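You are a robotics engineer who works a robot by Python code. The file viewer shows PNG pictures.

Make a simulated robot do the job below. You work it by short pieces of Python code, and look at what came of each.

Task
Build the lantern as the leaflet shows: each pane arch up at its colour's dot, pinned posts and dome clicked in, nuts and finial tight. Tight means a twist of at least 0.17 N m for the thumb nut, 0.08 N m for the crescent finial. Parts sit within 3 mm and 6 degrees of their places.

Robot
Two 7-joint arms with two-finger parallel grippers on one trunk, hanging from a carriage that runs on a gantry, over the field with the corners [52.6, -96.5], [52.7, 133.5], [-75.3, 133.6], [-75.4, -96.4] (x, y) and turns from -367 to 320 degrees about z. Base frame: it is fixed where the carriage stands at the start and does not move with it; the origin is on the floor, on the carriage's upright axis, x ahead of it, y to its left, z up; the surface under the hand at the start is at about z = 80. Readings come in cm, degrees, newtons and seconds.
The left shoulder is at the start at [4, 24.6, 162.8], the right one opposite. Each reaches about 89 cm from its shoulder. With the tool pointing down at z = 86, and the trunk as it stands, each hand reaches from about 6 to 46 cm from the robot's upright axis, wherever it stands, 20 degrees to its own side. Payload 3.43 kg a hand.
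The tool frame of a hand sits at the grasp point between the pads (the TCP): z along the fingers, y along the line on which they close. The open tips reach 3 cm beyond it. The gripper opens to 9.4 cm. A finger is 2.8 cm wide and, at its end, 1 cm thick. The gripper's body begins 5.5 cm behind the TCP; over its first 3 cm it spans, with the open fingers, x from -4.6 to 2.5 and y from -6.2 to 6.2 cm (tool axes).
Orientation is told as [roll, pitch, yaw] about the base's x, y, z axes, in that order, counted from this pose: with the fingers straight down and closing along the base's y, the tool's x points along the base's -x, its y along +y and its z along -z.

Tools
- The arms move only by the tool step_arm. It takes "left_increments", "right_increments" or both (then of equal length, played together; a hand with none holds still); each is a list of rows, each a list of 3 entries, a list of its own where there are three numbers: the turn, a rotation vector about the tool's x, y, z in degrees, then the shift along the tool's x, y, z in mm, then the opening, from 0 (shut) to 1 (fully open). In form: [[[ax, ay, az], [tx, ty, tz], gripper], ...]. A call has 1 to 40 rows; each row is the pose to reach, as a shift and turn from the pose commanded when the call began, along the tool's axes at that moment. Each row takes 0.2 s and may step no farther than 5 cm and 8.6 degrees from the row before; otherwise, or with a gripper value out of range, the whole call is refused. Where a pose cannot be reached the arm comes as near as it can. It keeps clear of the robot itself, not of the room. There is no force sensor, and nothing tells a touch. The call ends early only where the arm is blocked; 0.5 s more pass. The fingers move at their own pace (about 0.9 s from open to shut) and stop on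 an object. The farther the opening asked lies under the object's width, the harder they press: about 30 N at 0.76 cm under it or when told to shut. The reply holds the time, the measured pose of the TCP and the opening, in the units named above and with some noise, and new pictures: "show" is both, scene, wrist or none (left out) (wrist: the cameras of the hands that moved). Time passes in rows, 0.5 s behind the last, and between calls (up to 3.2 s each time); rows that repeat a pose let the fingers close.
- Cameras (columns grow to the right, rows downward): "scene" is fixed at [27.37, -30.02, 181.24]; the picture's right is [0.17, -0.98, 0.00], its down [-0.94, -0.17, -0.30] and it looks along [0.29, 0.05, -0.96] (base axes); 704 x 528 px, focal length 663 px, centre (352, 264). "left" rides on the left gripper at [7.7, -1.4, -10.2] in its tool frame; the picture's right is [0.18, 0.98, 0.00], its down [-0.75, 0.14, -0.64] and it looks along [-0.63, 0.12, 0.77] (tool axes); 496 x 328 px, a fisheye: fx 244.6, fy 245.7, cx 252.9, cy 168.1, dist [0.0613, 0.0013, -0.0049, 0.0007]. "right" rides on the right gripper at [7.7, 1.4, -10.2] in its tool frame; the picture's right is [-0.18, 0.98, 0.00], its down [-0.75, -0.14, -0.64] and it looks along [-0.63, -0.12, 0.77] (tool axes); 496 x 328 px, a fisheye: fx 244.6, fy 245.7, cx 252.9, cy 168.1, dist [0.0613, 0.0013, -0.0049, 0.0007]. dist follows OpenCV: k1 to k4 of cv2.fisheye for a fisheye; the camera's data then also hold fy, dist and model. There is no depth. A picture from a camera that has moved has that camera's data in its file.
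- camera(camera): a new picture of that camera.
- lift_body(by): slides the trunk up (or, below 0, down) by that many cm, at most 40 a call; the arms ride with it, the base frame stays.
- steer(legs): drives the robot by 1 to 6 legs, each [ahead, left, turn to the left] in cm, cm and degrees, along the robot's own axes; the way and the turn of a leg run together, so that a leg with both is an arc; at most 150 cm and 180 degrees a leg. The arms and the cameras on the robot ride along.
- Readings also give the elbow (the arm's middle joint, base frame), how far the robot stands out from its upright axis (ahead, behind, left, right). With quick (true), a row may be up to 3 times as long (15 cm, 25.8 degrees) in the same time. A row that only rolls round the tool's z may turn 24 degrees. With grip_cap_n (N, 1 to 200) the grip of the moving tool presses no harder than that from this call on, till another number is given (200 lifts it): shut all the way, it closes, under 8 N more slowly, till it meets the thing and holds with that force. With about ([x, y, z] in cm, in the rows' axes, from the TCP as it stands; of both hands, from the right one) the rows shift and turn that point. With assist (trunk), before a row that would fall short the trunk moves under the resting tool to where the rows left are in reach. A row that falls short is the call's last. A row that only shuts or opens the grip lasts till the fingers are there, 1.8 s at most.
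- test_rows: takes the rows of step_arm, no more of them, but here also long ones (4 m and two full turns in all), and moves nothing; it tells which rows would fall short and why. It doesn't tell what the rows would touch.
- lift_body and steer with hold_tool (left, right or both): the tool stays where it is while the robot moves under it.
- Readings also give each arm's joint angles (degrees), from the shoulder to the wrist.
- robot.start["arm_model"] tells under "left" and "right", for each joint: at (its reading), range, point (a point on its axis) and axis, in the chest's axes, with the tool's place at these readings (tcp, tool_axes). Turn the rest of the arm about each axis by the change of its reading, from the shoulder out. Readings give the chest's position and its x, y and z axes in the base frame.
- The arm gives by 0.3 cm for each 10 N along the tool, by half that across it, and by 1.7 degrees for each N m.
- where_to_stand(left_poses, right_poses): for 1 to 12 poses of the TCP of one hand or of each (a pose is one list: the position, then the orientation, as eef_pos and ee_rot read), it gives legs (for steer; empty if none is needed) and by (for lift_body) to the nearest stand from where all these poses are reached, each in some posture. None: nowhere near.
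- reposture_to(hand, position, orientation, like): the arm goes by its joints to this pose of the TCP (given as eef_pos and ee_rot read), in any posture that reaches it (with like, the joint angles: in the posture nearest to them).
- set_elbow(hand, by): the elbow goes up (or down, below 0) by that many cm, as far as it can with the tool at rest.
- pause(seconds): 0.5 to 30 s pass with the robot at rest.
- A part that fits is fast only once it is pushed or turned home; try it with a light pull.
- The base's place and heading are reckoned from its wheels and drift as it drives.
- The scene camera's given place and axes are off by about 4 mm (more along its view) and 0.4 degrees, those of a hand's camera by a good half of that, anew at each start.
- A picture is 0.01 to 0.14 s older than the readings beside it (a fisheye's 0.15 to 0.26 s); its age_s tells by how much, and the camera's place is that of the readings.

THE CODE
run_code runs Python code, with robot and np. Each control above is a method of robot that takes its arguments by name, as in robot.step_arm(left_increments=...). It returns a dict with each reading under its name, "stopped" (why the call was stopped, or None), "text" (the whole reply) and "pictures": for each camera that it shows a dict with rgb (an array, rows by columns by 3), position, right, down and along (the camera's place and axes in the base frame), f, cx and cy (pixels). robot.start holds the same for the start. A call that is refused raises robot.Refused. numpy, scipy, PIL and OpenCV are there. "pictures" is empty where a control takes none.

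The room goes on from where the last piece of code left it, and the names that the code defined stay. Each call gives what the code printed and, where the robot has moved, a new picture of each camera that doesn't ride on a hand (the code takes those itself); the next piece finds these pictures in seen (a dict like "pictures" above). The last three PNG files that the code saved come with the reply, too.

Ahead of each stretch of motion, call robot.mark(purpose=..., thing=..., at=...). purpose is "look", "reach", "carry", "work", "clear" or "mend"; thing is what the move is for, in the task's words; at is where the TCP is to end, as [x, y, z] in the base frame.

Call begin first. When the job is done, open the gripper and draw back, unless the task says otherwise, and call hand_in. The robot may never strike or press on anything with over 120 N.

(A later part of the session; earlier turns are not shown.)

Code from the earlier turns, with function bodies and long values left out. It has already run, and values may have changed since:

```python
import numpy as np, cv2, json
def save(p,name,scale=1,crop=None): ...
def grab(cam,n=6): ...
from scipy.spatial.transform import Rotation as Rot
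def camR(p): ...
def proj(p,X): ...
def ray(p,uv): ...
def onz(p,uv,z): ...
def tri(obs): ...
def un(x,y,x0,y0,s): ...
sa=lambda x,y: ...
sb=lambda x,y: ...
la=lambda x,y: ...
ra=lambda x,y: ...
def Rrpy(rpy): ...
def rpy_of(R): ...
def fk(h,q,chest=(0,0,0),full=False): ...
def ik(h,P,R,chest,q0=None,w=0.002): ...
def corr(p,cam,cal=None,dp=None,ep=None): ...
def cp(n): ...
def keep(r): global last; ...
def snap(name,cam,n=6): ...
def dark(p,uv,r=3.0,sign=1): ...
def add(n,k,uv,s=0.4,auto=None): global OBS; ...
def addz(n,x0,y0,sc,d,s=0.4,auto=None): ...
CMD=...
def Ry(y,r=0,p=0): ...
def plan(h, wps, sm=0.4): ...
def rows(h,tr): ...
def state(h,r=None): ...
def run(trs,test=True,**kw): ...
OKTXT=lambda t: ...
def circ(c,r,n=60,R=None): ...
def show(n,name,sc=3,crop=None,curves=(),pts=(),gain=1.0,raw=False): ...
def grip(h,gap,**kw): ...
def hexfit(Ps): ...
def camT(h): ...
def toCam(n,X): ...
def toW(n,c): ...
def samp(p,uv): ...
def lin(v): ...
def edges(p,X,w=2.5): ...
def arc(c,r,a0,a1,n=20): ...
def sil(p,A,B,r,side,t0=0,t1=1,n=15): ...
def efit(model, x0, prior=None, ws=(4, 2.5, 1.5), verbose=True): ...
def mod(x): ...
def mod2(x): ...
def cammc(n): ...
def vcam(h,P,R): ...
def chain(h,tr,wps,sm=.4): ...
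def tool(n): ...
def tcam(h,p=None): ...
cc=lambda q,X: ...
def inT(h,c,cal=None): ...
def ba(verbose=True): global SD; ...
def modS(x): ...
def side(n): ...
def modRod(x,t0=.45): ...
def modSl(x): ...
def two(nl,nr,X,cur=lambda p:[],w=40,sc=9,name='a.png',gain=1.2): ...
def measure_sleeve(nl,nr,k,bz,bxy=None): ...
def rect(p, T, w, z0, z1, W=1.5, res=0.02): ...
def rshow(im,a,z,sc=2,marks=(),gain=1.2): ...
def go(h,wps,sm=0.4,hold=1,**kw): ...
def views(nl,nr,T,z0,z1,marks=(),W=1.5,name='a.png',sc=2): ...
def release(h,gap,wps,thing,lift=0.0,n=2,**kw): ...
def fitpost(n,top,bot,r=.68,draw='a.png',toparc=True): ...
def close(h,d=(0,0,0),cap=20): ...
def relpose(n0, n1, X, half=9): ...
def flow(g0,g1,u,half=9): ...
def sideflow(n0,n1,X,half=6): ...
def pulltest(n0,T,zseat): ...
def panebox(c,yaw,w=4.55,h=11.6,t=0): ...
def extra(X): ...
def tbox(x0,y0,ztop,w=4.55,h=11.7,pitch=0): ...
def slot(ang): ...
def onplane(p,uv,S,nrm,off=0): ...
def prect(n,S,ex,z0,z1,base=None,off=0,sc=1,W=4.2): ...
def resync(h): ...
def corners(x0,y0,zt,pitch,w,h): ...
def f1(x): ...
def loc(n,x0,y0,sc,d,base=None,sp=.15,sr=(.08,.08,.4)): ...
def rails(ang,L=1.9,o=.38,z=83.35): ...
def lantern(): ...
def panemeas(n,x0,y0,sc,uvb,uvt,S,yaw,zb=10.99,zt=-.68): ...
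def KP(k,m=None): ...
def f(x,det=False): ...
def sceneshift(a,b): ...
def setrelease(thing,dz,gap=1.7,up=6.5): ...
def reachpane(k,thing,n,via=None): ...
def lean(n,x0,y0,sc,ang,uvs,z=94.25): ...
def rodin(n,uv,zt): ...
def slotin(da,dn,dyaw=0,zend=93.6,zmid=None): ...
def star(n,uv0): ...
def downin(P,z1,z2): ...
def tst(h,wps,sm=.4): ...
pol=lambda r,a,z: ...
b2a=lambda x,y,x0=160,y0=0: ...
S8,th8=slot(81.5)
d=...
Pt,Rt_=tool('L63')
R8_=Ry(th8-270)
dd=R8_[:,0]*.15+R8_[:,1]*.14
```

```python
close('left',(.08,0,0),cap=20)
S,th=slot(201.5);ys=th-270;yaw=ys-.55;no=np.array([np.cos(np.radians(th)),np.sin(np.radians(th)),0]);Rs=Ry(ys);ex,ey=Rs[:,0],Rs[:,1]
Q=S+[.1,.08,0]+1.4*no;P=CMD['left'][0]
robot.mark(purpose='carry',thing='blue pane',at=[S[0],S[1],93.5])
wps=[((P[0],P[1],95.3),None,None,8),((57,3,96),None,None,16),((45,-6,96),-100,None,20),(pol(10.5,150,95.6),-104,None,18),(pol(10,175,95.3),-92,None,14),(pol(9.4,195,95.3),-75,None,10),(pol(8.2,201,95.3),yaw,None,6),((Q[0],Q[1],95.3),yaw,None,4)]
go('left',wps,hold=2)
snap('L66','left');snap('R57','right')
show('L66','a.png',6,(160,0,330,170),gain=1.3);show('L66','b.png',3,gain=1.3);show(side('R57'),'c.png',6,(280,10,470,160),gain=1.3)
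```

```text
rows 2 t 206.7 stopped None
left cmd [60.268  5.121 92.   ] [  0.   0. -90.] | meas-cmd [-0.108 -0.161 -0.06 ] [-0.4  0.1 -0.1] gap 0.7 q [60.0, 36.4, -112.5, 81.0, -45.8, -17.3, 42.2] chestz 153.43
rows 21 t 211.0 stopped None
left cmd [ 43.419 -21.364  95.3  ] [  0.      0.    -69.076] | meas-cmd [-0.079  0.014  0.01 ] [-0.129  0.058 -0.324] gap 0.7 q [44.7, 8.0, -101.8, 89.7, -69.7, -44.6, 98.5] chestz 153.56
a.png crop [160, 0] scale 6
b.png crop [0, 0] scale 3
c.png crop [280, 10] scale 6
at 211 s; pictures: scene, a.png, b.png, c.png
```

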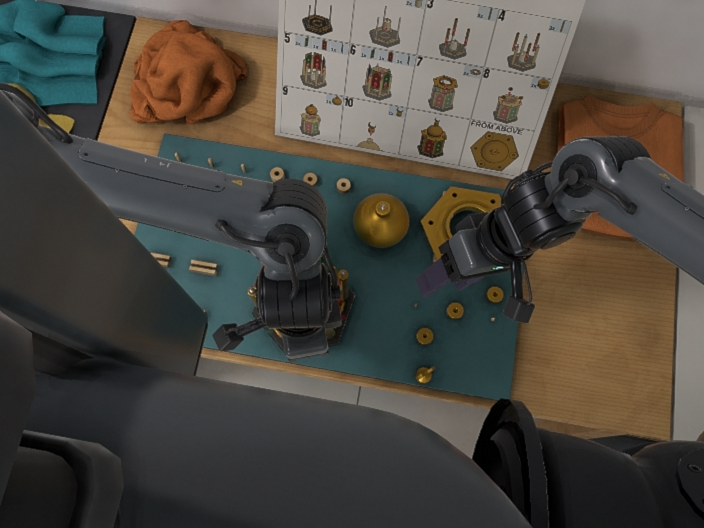

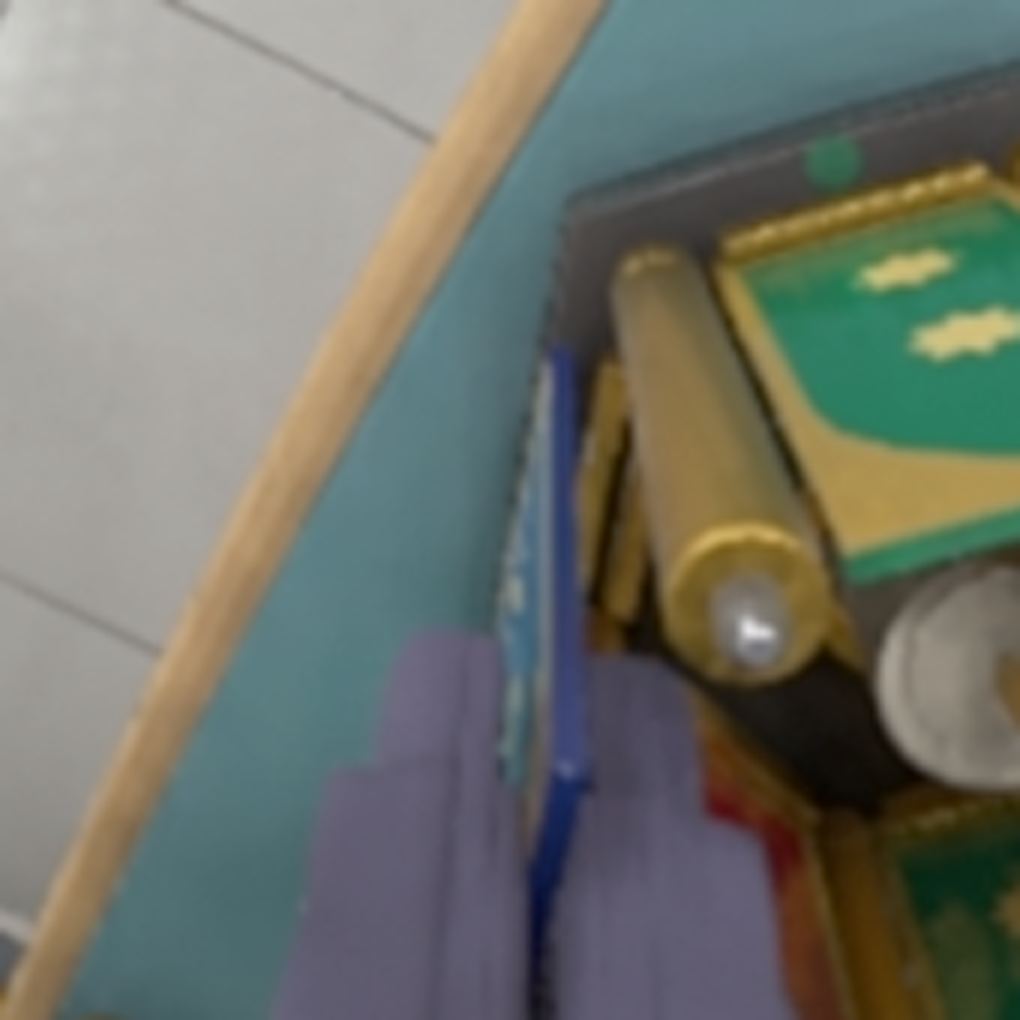

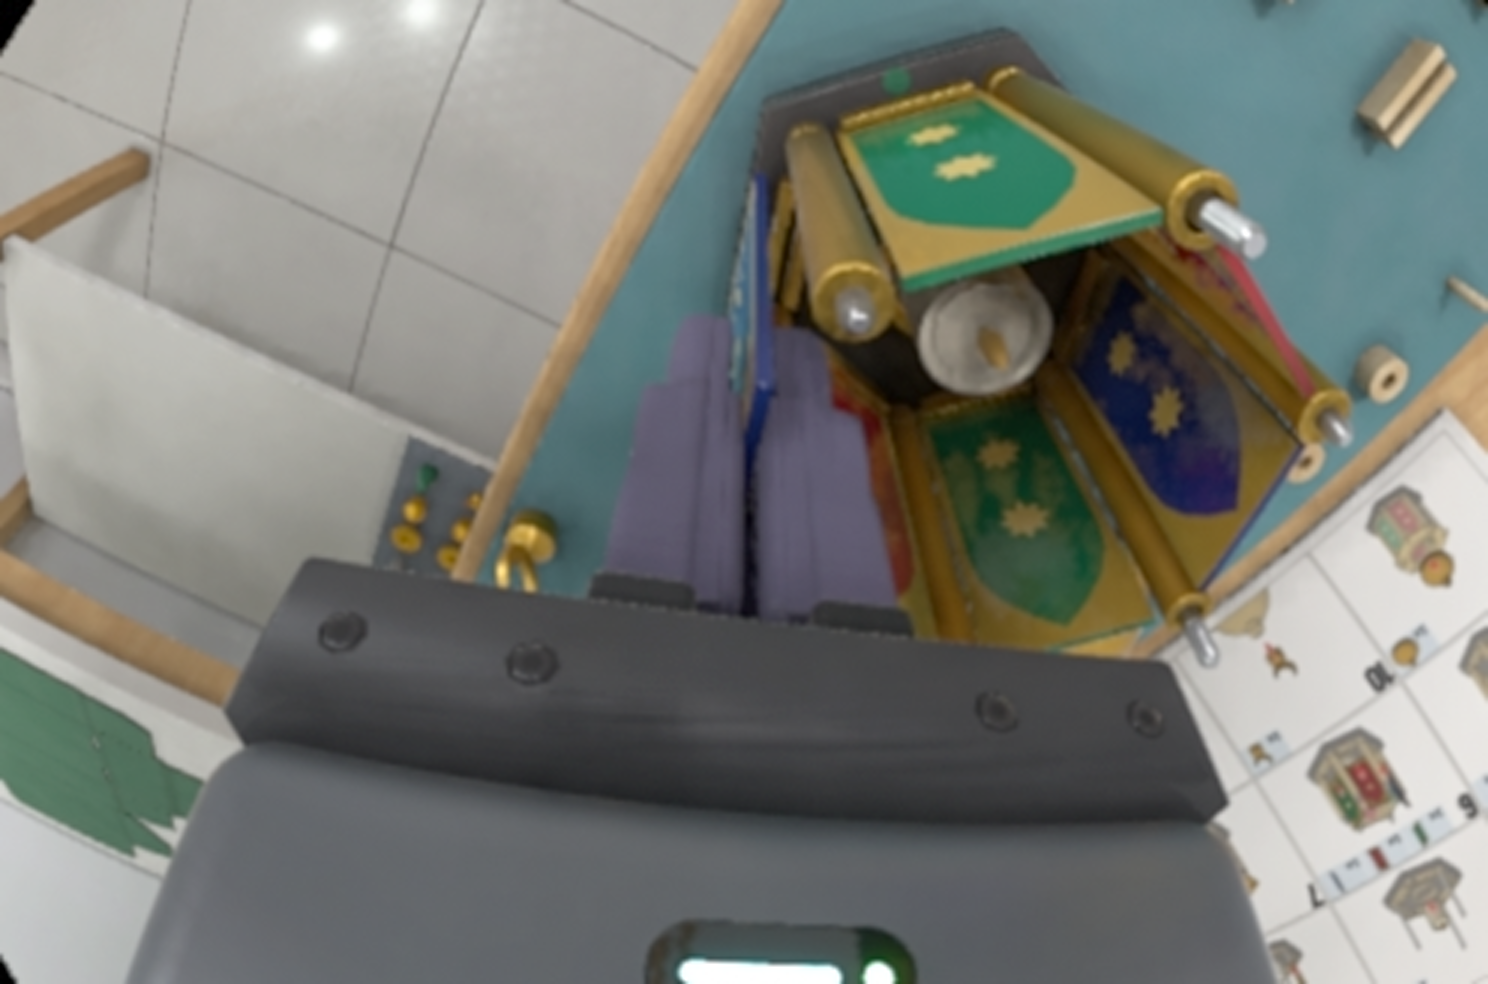

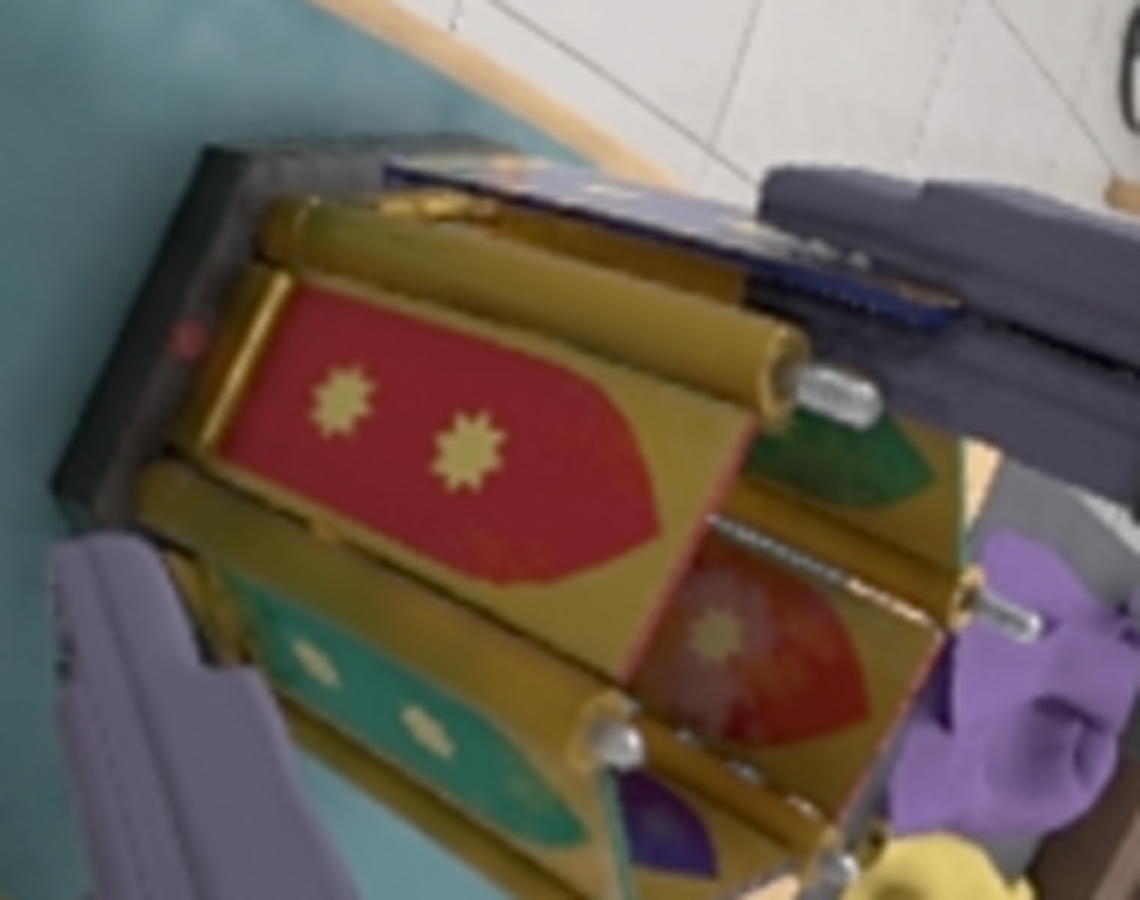

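```python
d={'tN':(750,603),('d',141.5):(833,162),('o',141.5,1):(728,245),('o',141.5,-1):(983,172),('o',201.5,-1):(612,362),('i',201.5,1):(620,618),'tL':b2a(1203,210),'tFL':b2a(1326,415),'tF':b2a(1188,612)}
loc('L66',160,0,6,d)
panemeas('L66',160,0,6,(562,349),(571,783),S,ys,10.8,-.85)
show('L66','a.png',6,(230,0,400,170),[],[KP(k) for k in d],gain=1.3)
```

```text
L66 dp [ 0.028 -0.145 -0.16   0.003 -0.066  0.602] res {'tN': [-0.1, 0.1], ('d', 141.5): [0.1, -0.5], ('o', 141.5, 1): [-1.0, 1.2], ('o', 141.5, -1): [1.5, 0.2], ('o', 201.5, -1): [1.3, 0.2], ('i', 201.5, 1): [0.1, -0.3], 'tL': [-0.1, -1.0], 'tFL': [-0.1, 0.1], 'tF': [0.1, 0.1]}
corner in tool [ 2.453  0.03  10.8  ]  along-err 0.019 normal -1.339 z 84.22
corner in tool [ 2.205  0.015 -0.85 ]  along-err -0.198 normal -1.324 z 95.87
tool rpy vs slot [ 0.154 -0.149  0.412] tool pos [ -0.125  -1.357 -11.562]
a.png crop [230, 0] scale 6
at 211 s; pictures: a.png
```

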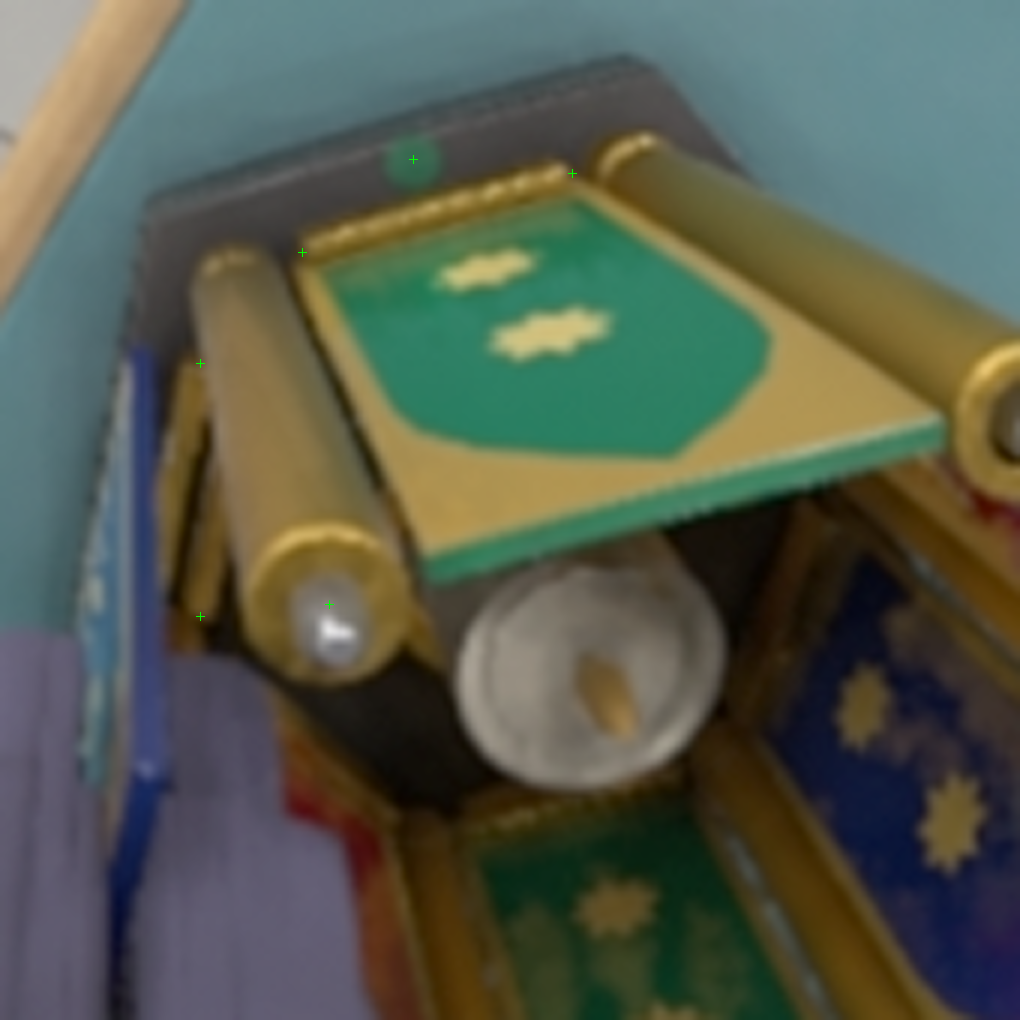

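```python
P,R,g=CMD['left'];da,dn=.05,1.35
R2=Rot.from_euler('z',.25,degrees=True).as_matrix()@R@Rot.from_euler('y',-.35,degrees=True).as_matrix()
P1=P+da*ex+.3*dn*ey;P2=P+da*ex+dn*ey
go('left',[(P1,R2,None,2.5),(P2,None,None,2.5),(P2+[0,0,-.2],None,None,1)],hold=1)
snap('L67','left');snap('R58','right')
show('L67','a.png',6,(160,0,330,170),gain=1.3);show('L67','b.png',3,gain=1.3);show(side('R58'),'c.png',6,(280,10,470,160),gain=1.3)
```

```text
rows 7 t 212.5 stopped None
left cmd [ 44.657 -20.823  95.1  ] [ -0.     -0.35  -68.826] | meas-cmd [ 0.033  0.053 -0.01 ] [-0.305  0.097 -0.276] gap 0.7 q [46.1, 9.2, -102.5, 89.4, -67.4, -42.9, 96.8] chestz 153.56
a.png crop [160, 0] scale 6
b.png crop [0, 0] scale 3
c.png crop [280, 10] scale 6
at 213 s; pictures: scene, a.png, b.png, c.png
```

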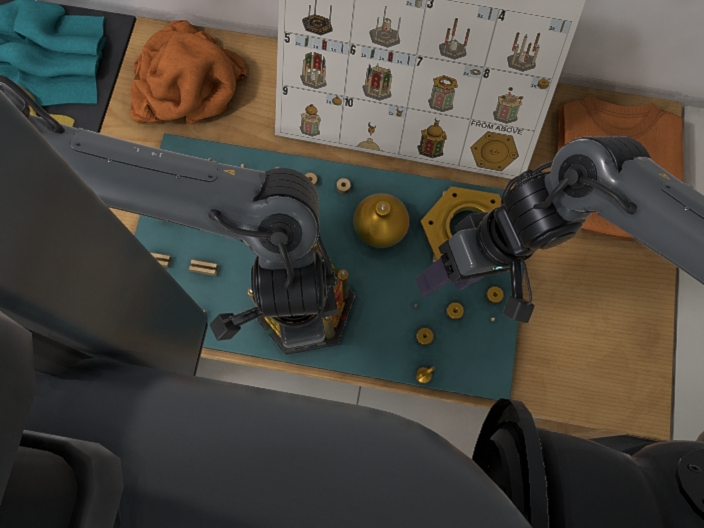

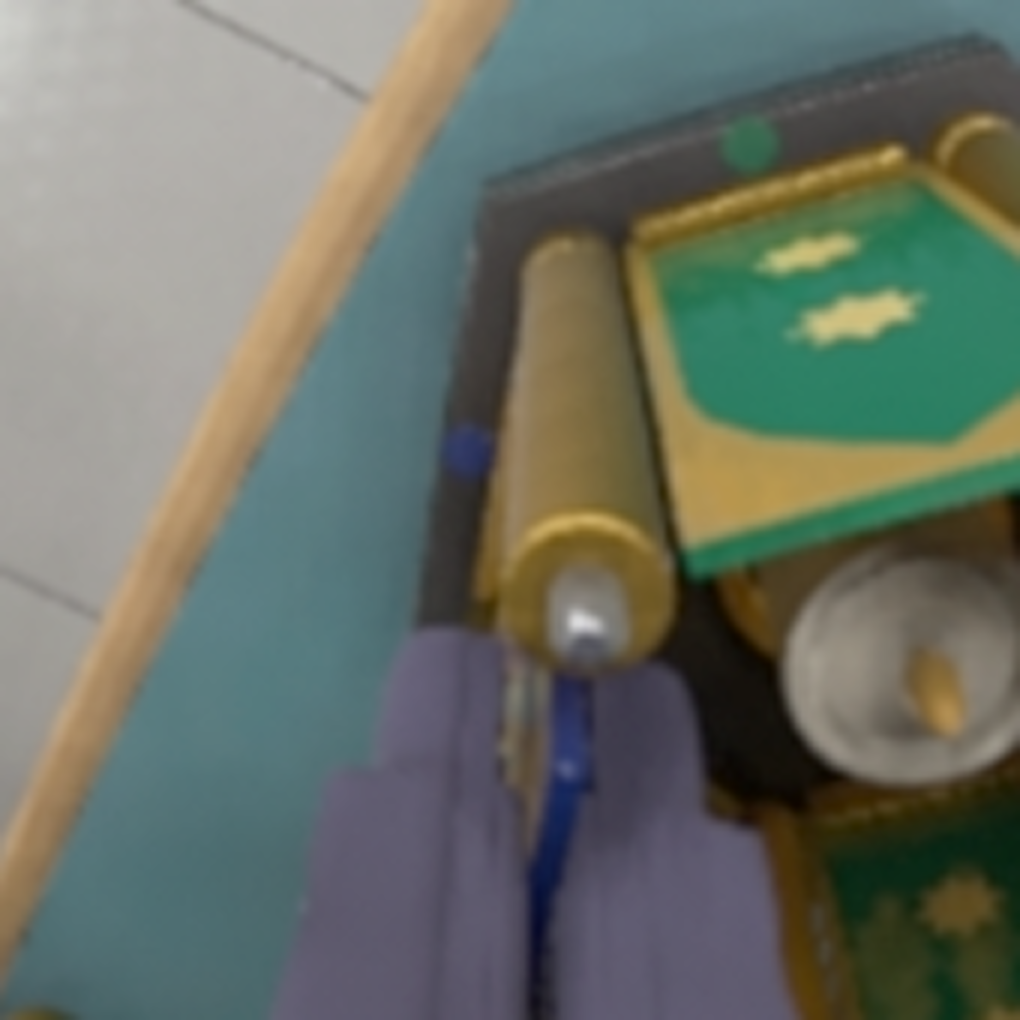

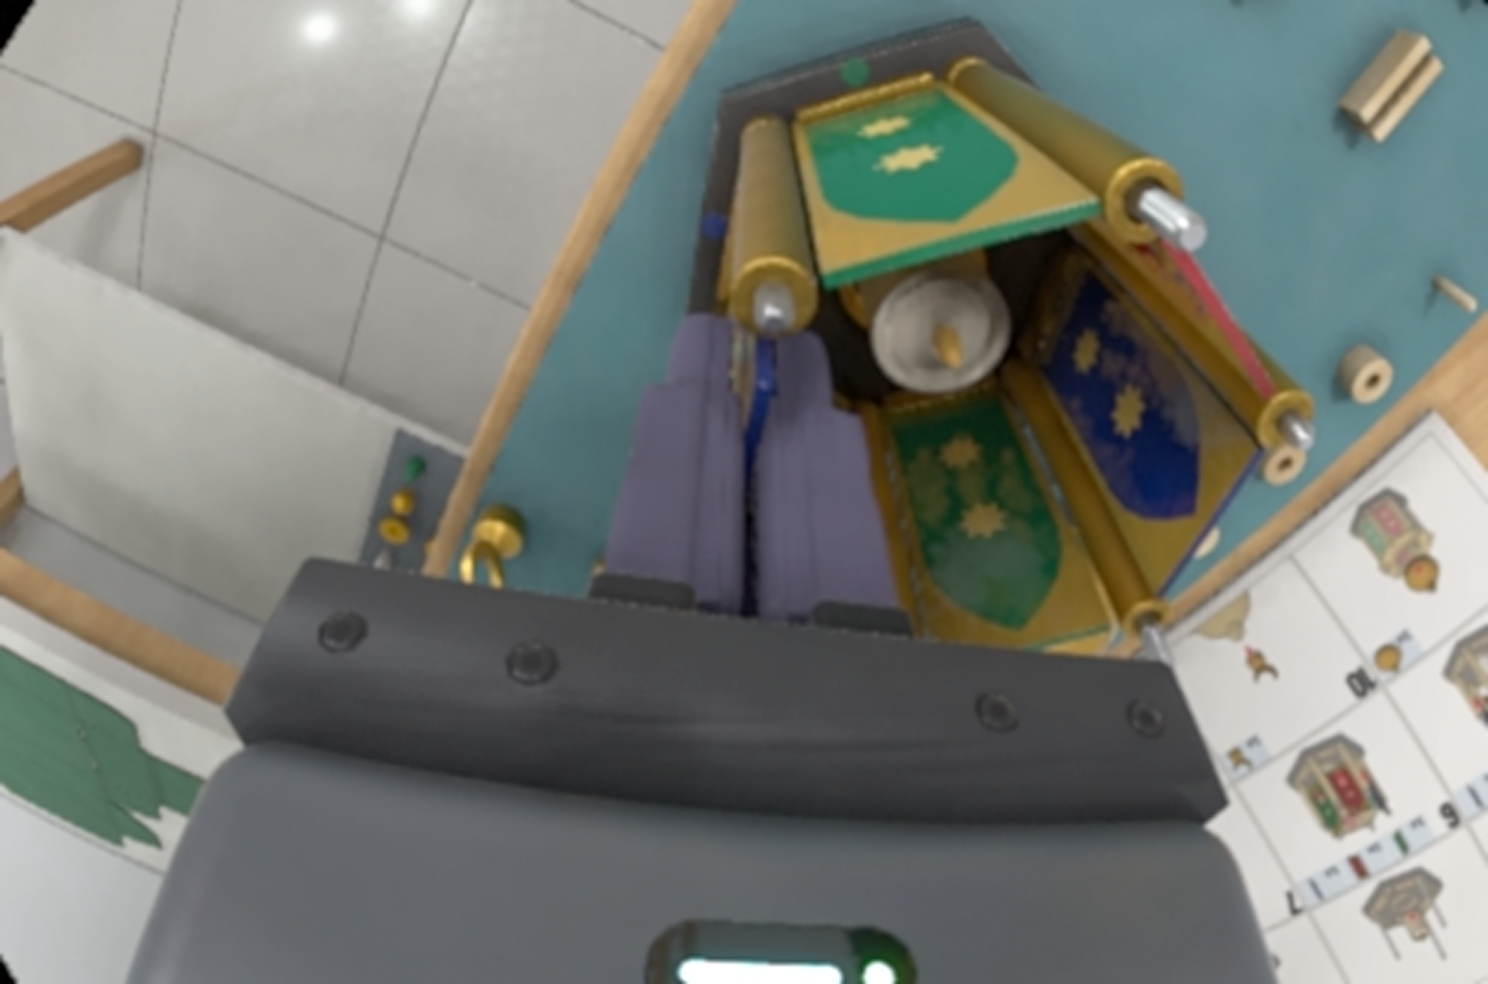

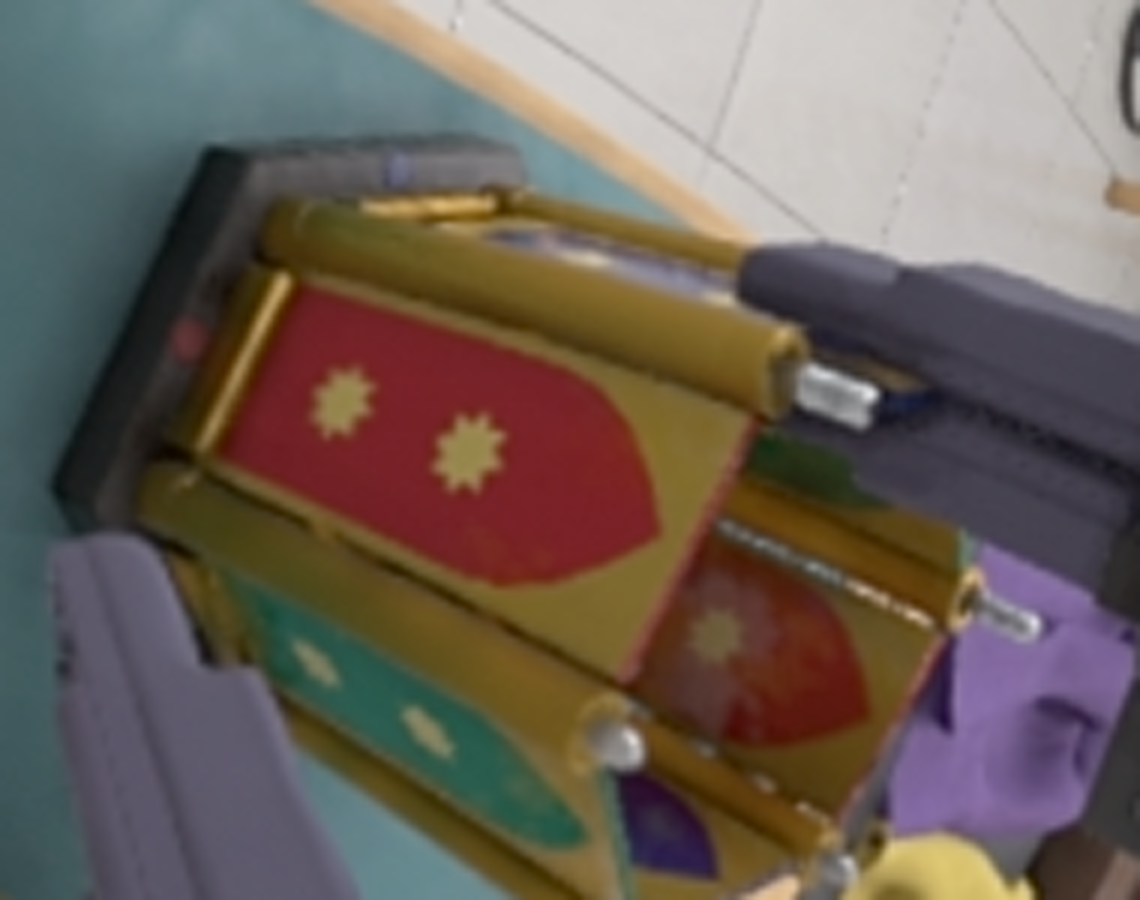

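```python
d={'tN':(587,593),('d',141.5):(749,145),('o',141.5,1):(638,230),('o',141.5,-1):(902,154),('d',201.5):(467,450),'tL':b2a(1143,199),'tFL':b2a(1286,419),'tF':b2a(1146,620)}
loc('L67',160,0,6,d)
panemeas('L67',160,0,6,(562,349),(571,783),S,ys,10.8,-.85)
```

```text
L67 dp [ 0.144 -0.165 -0.106 -0.003 -0.035  0.668] res {'tN': [-0.2, 0.5], ('d', 141.5): [0.3, -0.5], ('o', 141.5, 1): [-0.7, 1.2], ('o', 141.5, -1): [1.5, 0.3], ('d', 201.5): [0.3, 0.1], 'tL': [0.2, -0.5], 'tFL': [-0.1, -0.3], 'tF': [-0.5, -0.0]}
corner in tool [ 2.452  0.031 10.8  ]  along-err 0.010 normal -0.004 z 83.98
corner in tool [ 2.205  0.015 -0.85 ]  along-err -0.111 normal 0.051 z 95.64
tool rpy vs slot [ 0.337 -0.621 -0.219] tool pos [ -0.045   0.039 -11.345]
at 213 s; pictures: none, as the robot has not moved
```

```python
downin(CMD['left'][0].copy(),94.2,93.55)
snap('L68','left');snap('R59','right')
d=None
show('L68','a.png',6,(160,0,330,170),gain=1.3);show(side('R59'),'c.png',6,(280,10,470,160),gain=1.3)
```

```text
rows 6 t 213.8 stopped None
left cmd [ 44.657 -20.823  94.2  ] [ -0.     -0.35  -68.826] | meas-cmd [-0.137 -0.127 -0.12 ] [-0.269  0.004 -0.275] gap 0.7 q [45.5, 8.9, -103.1, 87.9, -65.6, -42.9, 95.2] chestz 153.55
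dz -0.12000000000000455 -0.14277336005056895
rows 5 t 214.9 stopped None
left cmd [ 44.657 -20.823  93.55 ] [ -0.     -0.35  -68.826] | meas-cmd [-0.057  0.003 -0.03 ] [-0.305  0.097 -0.276] gap 0.7 q [45.2, 8.8, -103.5, 86.7, -64.2, -42.7, 93.8] chestz 153.56
a.png crop [160, 0] scale 6
c.png crop [280, 10] scale 6
at 215 s; pictures: scene, a.png, c.png
```

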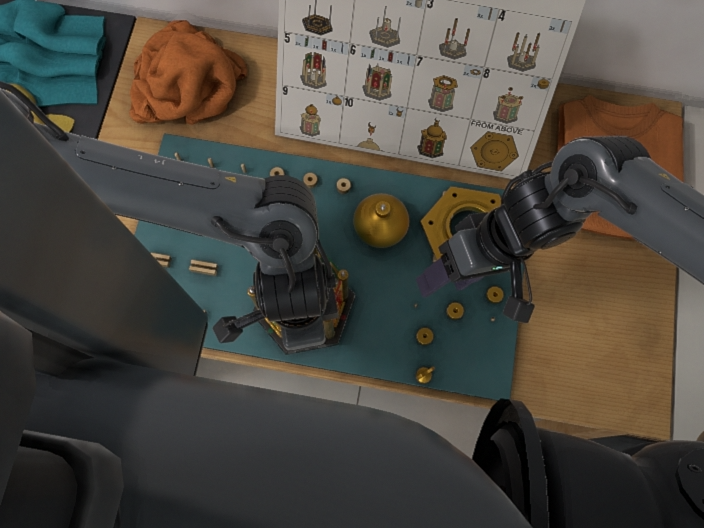

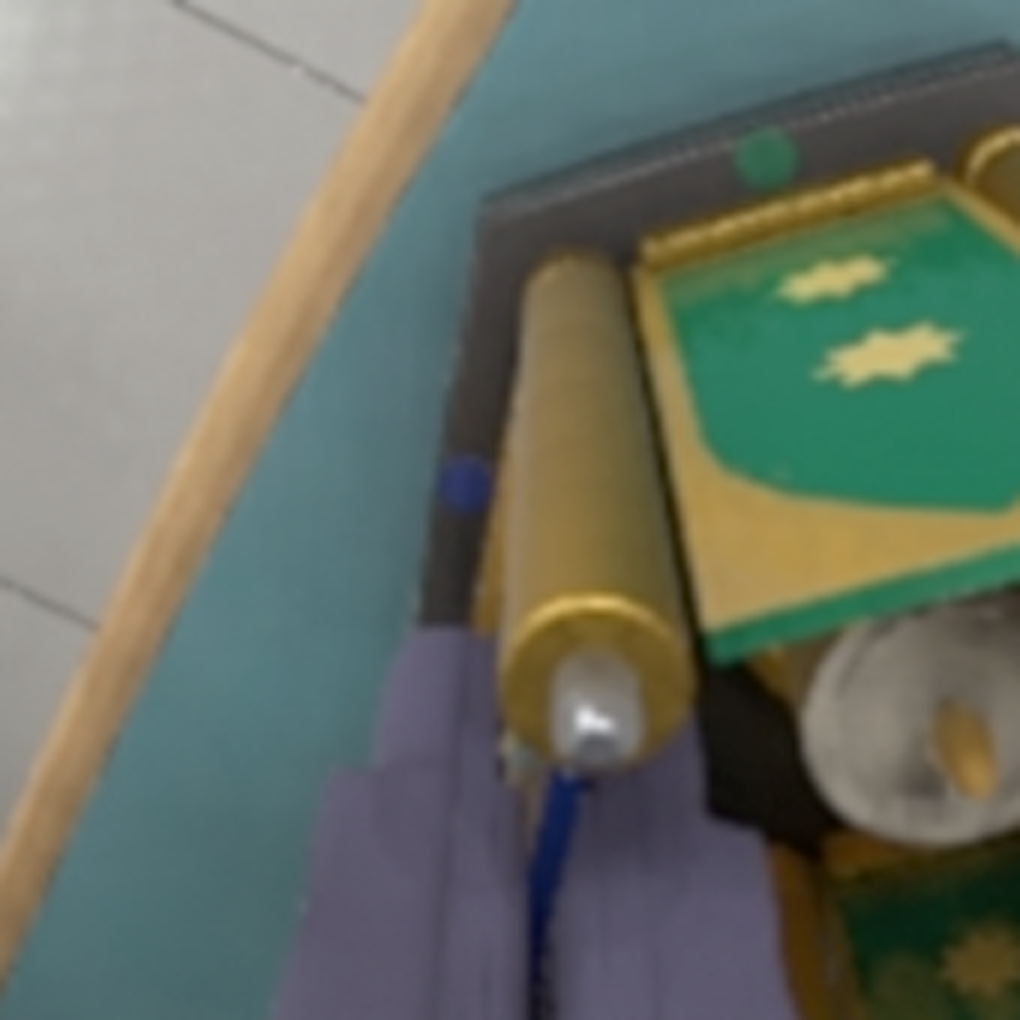

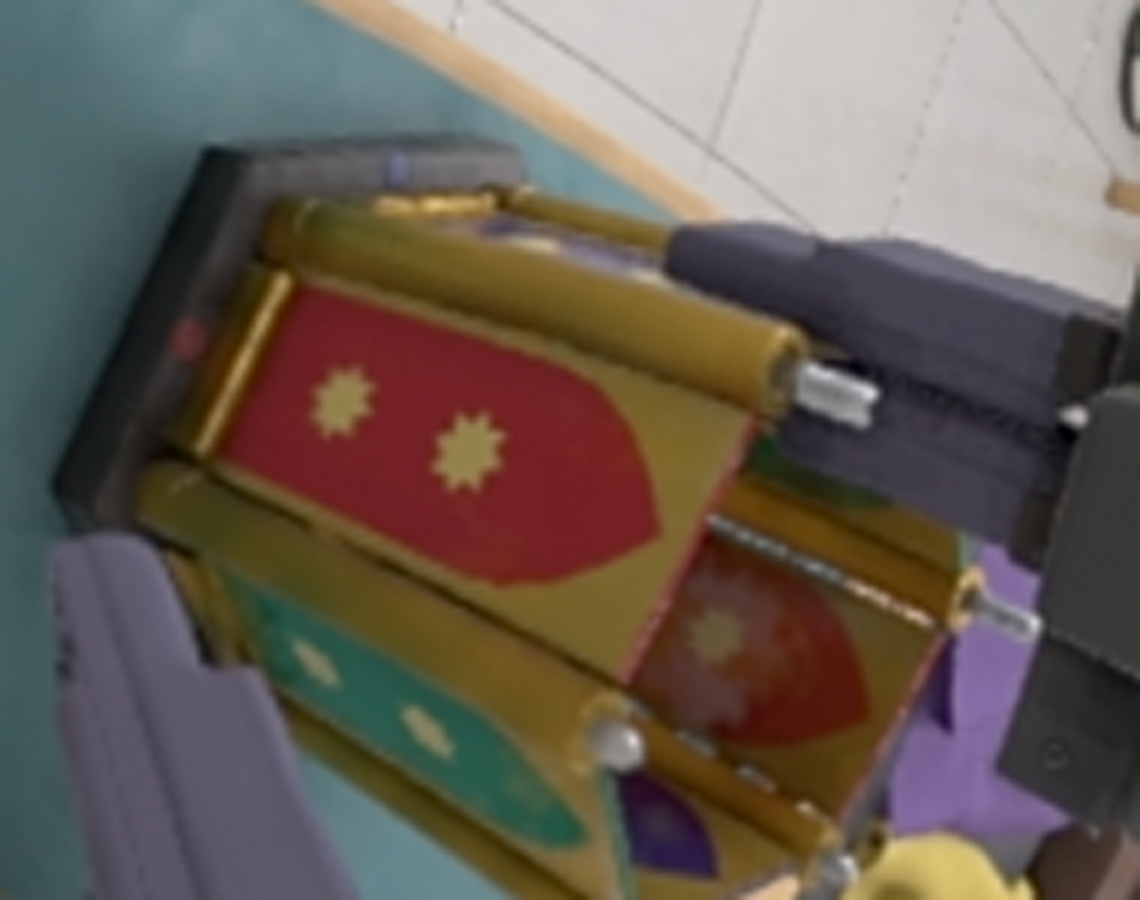

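```python
setrelease('blue pane',0)
snap('L69','left',12);snap('R60','right');snap('S69','scene',16)
show('L69','a.png',3,gain=1.3);show(side('R60'),'b.png',6,(280,10,470,160),gain=1.3);show('S69','c.png',5,(270,0,590,180))
```

```text
rows 7 t 217.2 stopped None
left cmd [ 44.657 -20.823 100.05 ] [ -0.     -0.35  -68.826] | meas-cmd [ 0.103  0.303 -0.17 ] [-0.305  0.097 -0.276] gap 1.7 q [53.2, 8.7, -104.2, 98.1, -74.5, -38.8, 109.2] chestz 153.5
a.png crop [0, 0] scale 3
b.png crop [280, 10] scale 6
c.png crop [270, 0] scale 5
at 217 s; pictures: scene, a.png, b.png, c.png
```

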